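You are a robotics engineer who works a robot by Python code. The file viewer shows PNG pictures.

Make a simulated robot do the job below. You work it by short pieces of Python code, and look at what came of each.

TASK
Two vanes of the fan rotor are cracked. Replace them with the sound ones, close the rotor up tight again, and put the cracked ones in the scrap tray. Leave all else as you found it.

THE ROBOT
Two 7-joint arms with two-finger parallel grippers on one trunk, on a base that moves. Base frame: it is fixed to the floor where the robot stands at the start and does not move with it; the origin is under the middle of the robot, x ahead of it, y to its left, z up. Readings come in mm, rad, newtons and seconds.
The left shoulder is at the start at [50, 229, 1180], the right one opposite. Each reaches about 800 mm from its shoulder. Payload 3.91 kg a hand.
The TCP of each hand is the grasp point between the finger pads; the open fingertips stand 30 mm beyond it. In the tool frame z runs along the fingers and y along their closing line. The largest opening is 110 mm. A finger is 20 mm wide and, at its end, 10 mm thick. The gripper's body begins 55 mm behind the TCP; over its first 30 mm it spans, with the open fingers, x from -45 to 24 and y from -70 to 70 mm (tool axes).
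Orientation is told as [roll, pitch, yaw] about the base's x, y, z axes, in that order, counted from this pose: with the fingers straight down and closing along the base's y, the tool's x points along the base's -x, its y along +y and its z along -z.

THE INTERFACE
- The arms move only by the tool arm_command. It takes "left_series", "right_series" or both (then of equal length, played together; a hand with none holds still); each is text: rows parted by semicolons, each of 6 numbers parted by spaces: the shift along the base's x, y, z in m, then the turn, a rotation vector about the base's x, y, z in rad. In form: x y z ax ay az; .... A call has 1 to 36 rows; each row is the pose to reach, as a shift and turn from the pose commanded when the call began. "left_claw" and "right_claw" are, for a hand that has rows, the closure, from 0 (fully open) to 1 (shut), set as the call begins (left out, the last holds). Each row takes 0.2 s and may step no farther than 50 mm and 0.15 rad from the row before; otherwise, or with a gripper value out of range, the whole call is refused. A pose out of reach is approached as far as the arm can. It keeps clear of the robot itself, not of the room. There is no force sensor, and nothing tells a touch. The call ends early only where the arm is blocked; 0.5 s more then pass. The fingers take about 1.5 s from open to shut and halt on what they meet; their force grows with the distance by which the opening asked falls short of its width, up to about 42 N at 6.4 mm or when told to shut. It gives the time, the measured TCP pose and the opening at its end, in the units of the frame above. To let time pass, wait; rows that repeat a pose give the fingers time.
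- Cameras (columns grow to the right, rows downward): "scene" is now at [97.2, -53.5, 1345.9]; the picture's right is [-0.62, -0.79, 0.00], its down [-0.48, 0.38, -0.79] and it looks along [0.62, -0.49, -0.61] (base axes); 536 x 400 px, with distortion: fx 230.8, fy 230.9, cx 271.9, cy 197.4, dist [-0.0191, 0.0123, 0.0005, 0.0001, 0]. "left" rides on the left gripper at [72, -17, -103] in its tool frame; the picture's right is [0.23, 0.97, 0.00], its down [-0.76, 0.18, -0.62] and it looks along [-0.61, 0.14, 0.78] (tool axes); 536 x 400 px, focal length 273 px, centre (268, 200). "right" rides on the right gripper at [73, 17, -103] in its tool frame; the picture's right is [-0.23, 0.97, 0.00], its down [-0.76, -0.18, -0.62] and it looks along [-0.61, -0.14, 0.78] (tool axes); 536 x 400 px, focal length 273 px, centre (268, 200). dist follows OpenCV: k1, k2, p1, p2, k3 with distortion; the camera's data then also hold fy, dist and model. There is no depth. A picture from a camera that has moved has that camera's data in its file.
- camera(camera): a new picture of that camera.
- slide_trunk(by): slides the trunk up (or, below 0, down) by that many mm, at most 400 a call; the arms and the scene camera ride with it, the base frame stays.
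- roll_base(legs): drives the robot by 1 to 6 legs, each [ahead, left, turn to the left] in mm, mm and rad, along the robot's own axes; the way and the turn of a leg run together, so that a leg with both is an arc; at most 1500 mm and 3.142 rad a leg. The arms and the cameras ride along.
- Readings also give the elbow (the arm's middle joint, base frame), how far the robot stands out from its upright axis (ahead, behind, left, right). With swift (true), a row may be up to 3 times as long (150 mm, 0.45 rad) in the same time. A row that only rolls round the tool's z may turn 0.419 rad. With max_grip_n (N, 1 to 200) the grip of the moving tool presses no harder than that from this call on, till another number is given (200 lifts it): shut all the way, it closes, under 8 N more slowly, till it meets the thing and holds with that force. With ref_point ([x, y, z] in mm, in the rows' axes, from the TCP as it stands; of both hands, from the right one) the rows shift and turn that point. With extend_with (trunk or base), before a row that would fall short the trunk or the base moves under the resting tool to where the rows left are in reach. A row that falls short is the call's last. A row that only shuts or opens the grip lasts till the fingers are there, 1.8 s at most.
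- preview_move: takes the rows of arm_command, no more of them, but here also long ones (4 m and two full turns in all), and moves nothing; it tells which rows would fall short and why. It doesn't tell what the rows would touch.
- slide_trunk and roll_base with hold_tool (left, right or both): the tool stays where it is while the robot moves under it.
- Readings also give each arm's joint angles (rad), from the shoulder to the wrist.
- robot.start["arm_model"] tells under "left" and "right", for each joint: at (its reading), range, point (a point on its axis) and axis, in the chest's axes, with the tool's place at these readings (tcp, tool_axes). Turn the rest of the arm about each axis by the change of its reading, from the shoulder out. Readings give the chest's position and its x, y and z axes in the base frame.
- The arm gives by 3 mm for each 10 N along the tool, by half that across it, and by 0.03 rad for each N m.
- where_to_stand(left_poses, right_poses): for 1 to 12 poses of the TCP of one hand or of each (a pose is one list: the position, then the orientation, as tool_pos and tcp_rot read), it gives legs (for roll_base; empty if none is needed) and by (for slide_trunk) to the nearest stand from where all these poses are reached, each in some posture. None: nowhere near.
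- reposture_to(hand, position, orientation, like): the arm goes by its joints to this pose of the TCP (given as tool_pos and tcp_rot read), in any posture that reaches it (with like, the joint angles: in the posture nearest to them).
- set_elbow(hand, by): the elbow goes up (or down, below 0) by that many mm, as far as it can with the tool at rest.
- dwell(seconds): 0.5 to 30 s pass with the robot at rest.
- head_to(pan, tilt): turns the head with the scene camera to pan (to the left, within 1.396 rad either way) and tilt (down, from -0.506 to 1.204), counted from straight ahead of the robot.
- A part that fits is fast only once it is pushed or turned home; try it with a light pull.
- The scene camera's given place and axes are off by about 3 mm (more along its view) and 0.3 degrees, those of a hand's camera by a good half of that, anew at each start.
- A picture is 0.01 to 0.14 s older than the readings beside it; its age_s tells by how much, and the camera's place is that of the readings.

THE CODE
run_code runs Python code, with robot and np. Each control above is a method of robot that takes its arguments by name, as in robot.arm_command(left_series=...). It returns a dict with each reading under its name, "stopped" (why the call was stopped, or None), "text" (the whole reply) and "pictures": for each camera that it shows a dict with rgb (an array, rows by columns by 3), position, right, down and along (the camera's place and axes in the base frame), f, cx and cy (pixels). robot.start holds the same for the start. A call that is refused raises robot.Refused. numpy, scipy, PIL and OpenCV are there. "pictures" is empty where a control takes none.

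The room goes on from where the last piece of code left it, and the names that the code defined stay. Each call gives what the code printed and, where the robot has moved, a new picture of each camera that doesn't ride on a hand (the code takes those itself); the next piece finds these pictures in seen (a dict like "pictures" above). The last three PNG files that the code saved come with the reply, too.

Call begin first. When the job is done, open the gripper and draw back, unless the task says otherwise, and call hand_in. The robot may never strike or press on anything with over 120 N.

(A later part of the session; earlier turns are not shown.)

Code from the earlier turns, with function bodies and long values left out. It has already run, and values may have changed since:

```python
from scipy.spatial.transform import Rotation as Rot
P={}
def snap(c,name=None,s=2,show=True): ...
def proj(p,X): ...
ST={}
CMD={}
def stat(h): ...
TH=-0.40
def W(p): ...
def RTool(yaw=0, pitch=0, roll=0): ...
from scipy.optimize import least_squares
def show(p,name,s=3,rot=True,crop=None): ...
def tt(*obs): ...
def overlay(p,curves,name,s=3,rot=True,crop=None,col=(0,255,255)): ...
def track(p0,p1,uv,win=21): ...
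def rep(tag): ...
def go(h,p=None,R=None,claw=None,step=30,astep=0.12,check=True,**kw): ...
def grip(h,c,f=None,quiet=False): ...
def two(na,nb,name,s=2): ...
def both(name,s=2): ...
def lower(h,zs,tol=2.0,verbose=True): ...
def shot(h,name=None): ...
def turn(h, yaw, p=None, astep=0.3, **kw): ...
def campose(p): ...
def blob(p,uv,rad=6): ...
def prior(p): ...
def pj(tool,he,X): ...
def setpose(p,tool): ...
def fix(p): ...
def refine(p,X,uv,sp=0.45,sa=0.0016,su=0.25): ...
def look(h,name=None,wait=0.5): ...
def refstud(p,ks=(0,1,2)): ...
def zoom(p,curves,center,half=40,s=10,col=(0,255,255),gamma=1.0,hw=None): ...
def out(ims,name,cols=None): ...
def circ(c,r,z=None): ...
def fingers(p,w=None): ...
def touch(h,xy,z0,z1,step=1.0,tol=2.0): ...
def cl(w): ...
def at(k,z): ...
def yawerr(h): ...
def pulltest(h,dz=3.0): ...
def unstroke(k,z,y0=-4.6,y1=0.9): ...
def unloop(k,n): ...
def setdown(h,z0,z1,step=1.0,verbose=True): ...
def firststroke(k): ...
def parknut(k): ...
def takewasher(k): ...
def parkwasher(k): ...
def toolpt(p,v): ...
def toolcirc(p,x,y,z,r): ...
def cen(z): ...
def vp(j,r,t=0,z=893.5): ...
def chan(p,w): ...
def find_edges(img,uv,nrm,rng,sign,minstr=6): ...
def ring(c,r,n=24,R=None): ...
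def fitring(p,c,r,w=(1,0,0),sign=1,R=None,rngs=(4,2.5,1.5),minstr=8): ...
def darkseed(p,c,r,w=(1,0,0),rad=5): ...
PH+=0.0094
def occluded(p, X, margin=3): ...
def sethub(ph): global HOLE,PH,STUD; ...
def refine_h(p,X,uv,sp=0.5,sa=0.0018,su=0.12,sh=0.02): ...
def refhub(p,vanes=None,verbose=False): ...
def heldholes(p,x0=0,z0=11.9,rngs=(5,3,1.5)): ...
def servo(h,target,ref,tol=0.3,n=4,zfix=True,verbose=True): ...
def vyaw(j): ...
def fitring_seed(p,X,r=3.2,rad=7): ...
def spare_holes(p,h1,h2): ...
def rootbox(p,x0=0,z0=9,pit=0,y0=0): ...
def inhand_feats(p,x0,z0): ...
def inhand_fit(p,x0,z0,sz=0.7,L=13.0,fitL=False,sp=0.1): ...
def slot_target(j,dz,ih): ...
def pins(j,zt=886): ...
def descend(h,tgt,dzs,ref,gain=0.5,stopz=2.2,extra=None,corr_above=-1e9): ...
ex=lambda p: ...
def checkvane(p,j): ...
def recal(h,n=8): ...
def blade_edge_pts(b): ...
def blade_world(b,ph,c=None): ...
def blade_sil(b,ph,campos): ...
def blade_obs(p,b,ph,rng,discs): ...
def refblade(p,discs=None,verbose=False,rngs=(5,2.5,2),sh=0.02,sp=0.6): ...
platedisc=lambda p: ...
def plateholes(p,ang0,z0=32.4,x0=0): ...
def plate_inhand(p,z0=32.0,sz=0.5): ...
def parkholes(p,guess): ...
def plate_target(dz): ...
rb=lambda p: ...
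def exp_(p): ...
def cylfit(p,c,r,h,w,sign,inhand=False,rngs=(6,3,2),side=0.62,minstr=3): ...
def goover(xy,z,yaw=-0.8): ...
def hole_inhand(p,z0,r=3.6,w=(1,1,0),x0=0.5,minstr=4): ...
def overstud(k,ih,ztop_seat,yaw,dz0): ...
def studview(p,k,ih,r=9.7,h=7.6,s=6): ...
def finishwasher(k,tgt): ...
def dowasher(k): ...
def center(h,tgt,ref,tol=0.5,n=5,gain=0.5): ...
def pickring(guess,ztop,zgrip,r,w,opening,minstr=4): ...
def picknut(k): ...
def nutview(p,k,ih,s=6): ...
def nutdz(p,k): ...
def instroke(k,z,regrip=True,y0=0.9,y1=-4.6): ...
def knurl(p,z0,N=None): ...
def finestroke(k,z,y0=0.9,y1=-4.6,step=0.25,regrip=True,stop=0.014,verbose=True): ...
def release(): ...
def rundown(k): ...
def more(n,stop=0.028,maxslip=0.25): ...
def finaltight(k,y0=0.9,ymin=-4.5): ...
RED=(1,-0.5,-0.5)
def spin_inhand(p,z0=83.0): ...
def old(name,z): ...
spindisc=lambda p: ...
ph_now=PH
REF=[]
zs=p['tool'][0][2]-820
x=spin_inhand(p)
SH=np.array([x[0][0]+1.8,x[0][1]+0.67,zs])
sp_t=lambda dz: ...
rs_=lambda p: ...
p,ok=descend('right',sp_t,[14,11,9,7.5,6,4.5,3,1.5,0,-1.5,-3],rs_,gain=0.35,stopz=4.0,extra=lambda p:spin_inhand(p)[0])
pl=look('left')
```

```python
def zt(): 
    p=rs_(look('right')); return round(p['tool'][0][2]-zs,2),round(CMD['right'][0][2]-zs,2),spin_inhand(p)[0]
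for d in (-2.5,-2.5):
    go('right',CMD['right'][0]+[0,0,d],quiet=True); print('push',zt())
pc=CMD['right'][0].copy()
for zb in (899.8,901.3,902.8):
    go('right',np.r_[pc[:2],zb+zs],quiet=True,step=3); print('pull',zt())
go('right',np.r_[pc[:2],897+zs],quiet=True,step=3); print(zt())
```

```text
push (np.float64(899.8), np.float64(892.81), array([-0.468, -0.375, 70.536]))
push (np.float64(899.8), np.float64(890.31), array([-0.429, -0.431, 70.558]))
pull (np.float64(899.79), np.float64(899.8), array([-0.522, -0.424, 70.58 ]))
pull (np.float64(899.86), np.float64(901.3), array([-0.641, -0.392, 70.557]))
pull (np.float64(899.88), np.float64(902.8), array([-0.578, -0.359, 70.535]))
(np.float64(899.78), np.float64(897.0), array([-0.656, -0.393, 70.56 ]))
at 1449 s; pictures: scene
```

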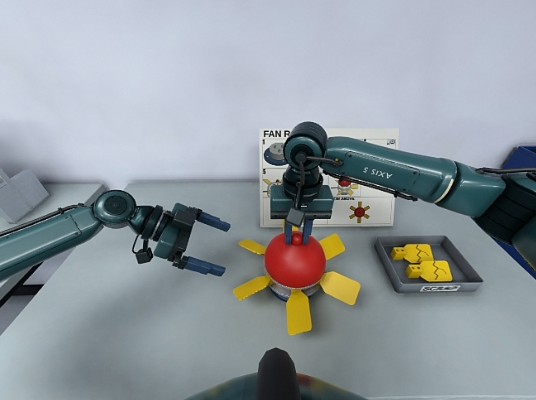

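```python
go('right',np.r_[pc[:2],899.5+zs],quiet=True); grip('right',cl(60))
go('right',cen(1060),quiet=True,step=12,claw=0.0)
go('right',W([720,-237,1090]),quiet=True); a=look('right','fin1')
go('left',W([690,-40,970]),RTool(-1.35,0.95),quiet=True); b=look('left','fin2')
go('left',W([660,80,1080]),RTool(-0.6,0.3),quiet=True); go('left',W([580,120,1120]),RTool(-0.3,0),quiet=True)
go('right',W([790,-560,1060]),quiet=True); c_=look('right','fin3')
go('right',W([580,-500,1130]),quiet=True)
grip('left',0.0); grip('right',0.0)
out([zoom(q,[],(268,115),115,2,hw=200) for q in (P['r1'],a)]+[zoom(q,[],(250,115),115,2,hw=200) for q in (P['k3L'],b)],'z1',2)
show(c_,'a',2); snap('scene','final',3); stat('left'); stat('right')
```

```text
right width 59.5 err [ 0.477 -2.321  0.341] None
left width 109.8 err [-0.176 -0.47   0.9  ] None
right width 109.8 err [ 0.61  -0.944 -1.8  ] None
left pos [580.7, -115.8, 1120.9] rot [-0.002, 0.002, -0.706] w 109.8 q [1.52, 1.335, -0.96, 2.283, 1.955, -1.993, 0.735] elb [527.0, 149.7, 1180.1] t 1464.1 stopped: None
right pos [339.7, -687.5, 1128.2] rot [0.002, -0.003, -0.401] w 109.8 q [1.728, 1.363, -1.173, 2.236, -1.183, 1.972, -2.194] elb [94.8, -809.4, 1195.1] t 1464.1 stopped: None
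at 1464 s; pictures: scene, z1.png, a.png, final.png
```

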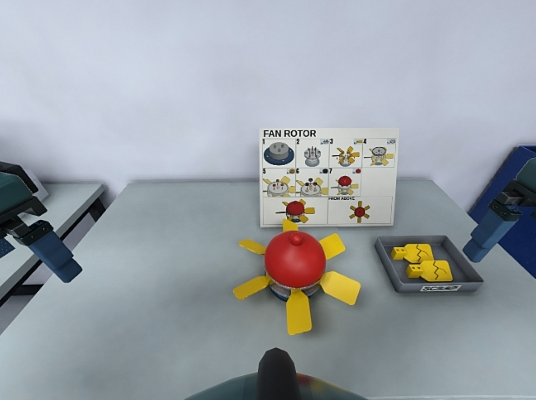

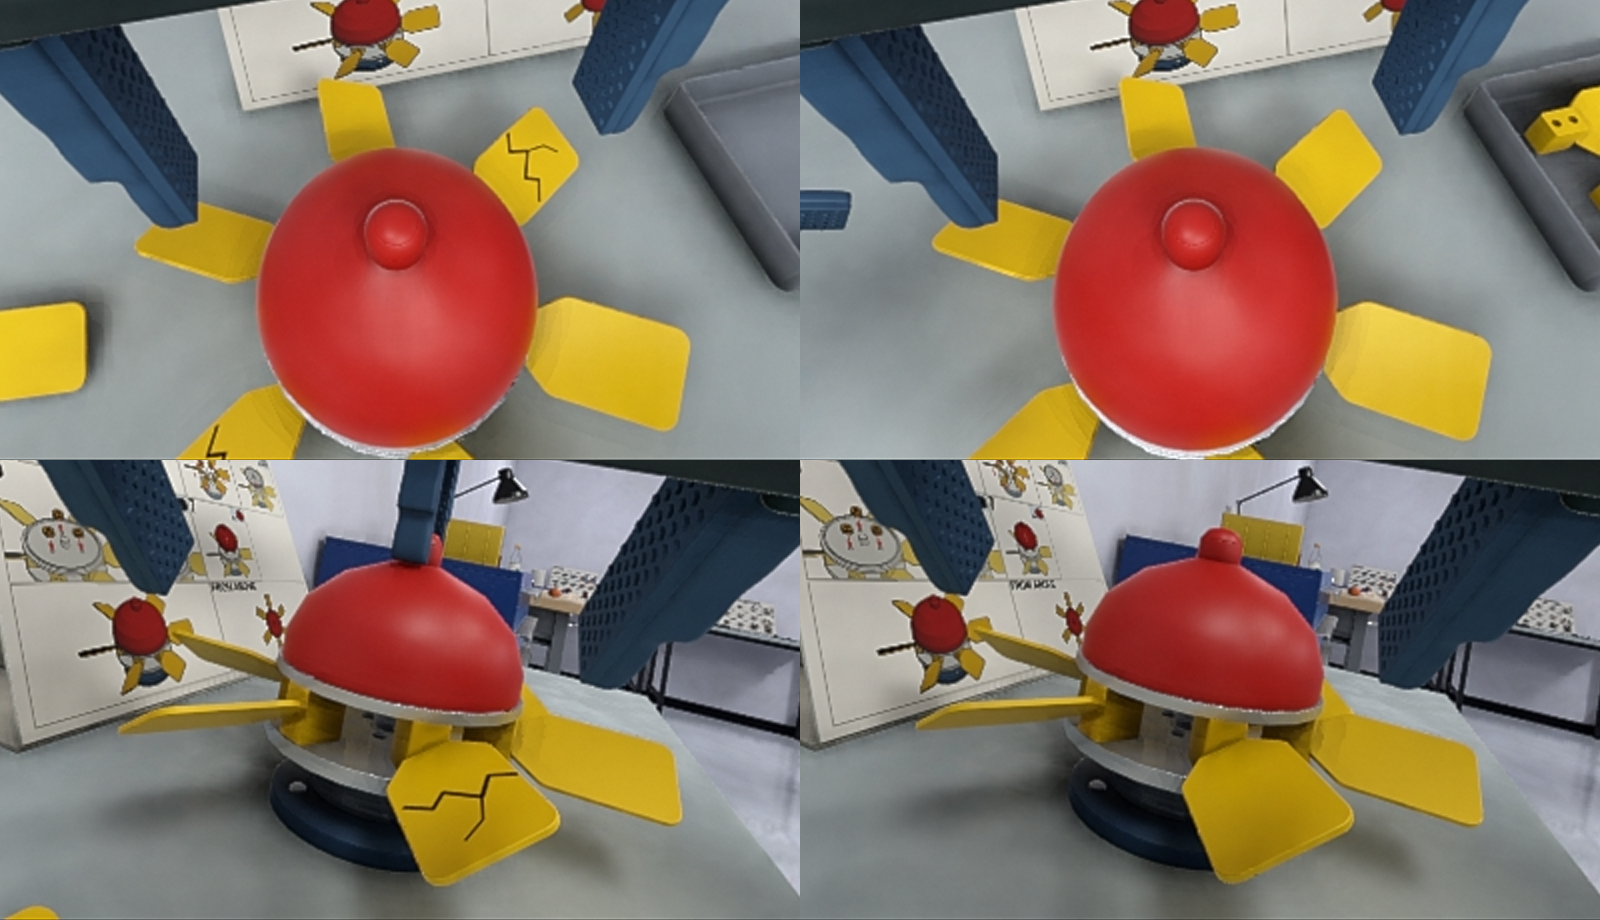

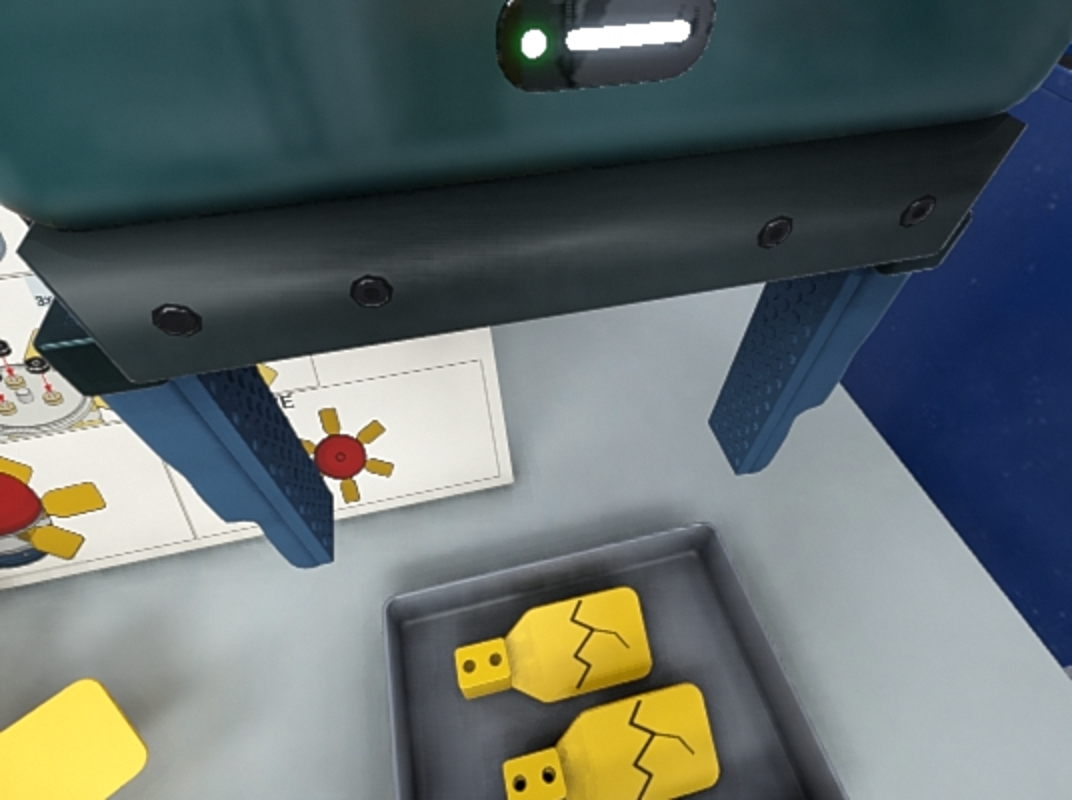

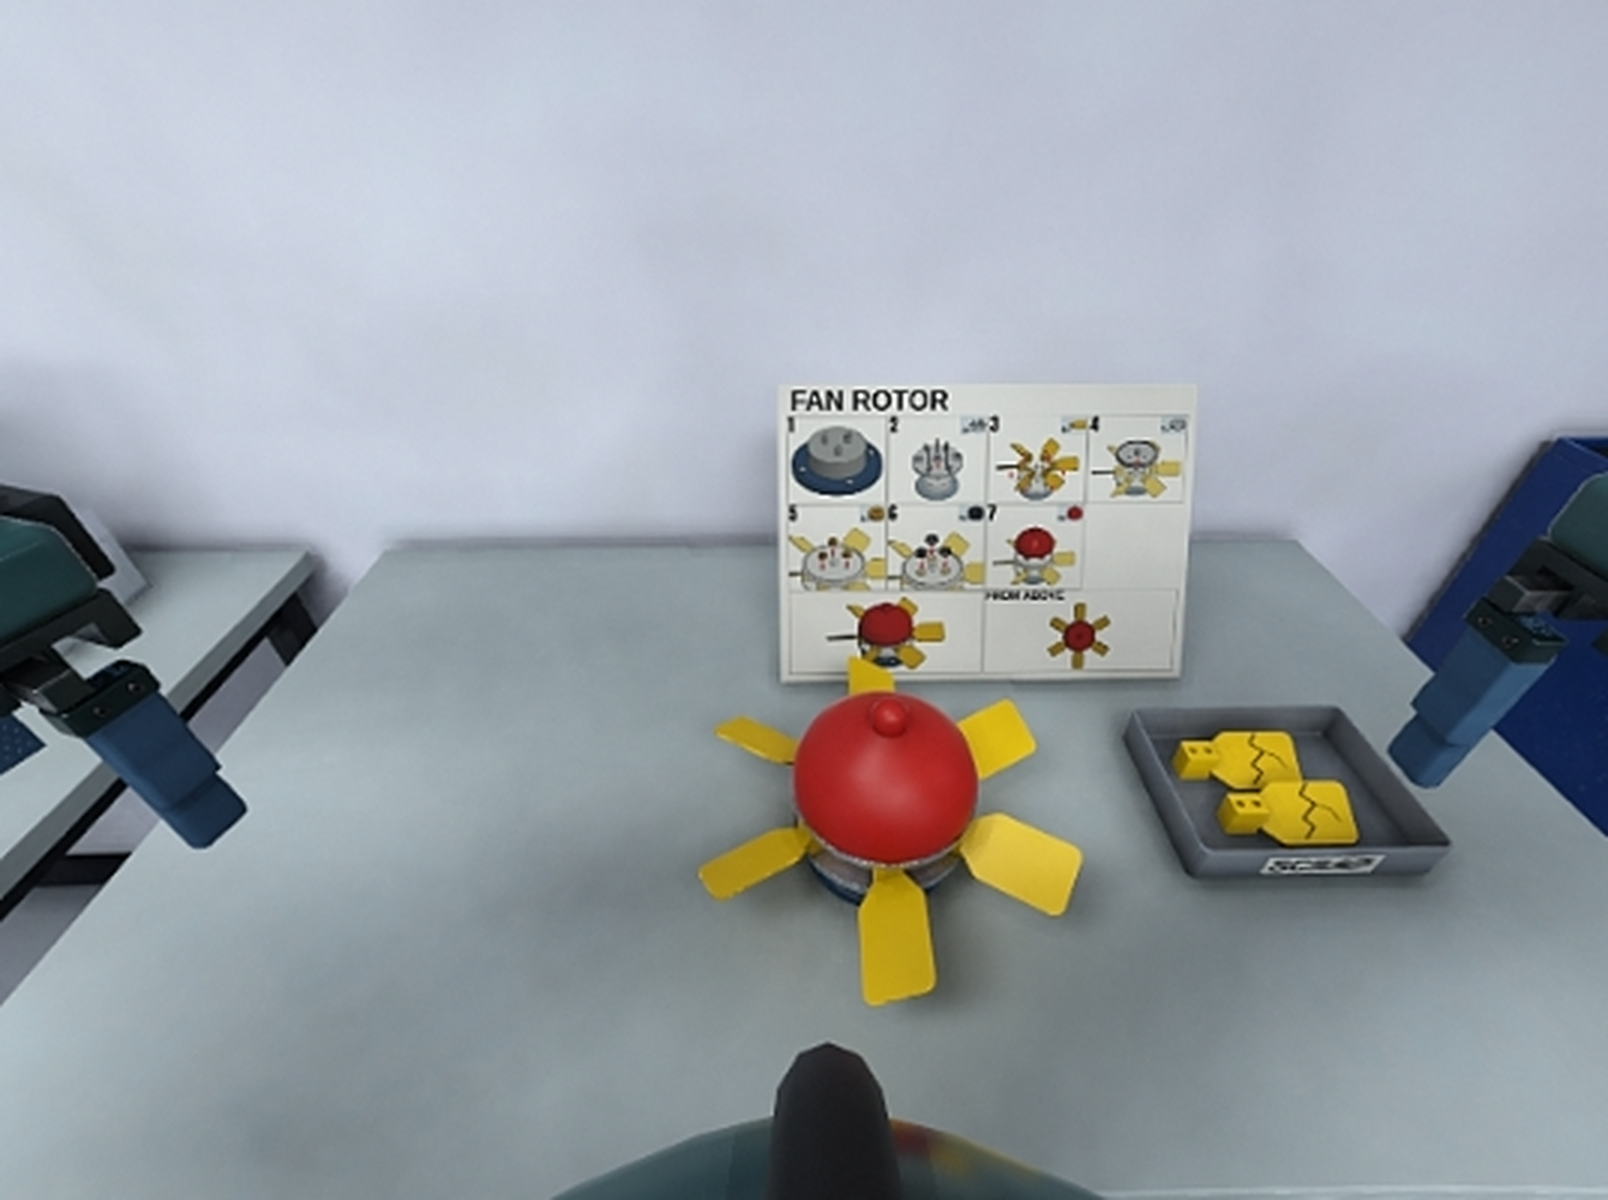

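Request:
hand_in()

```text
Handed in.
```

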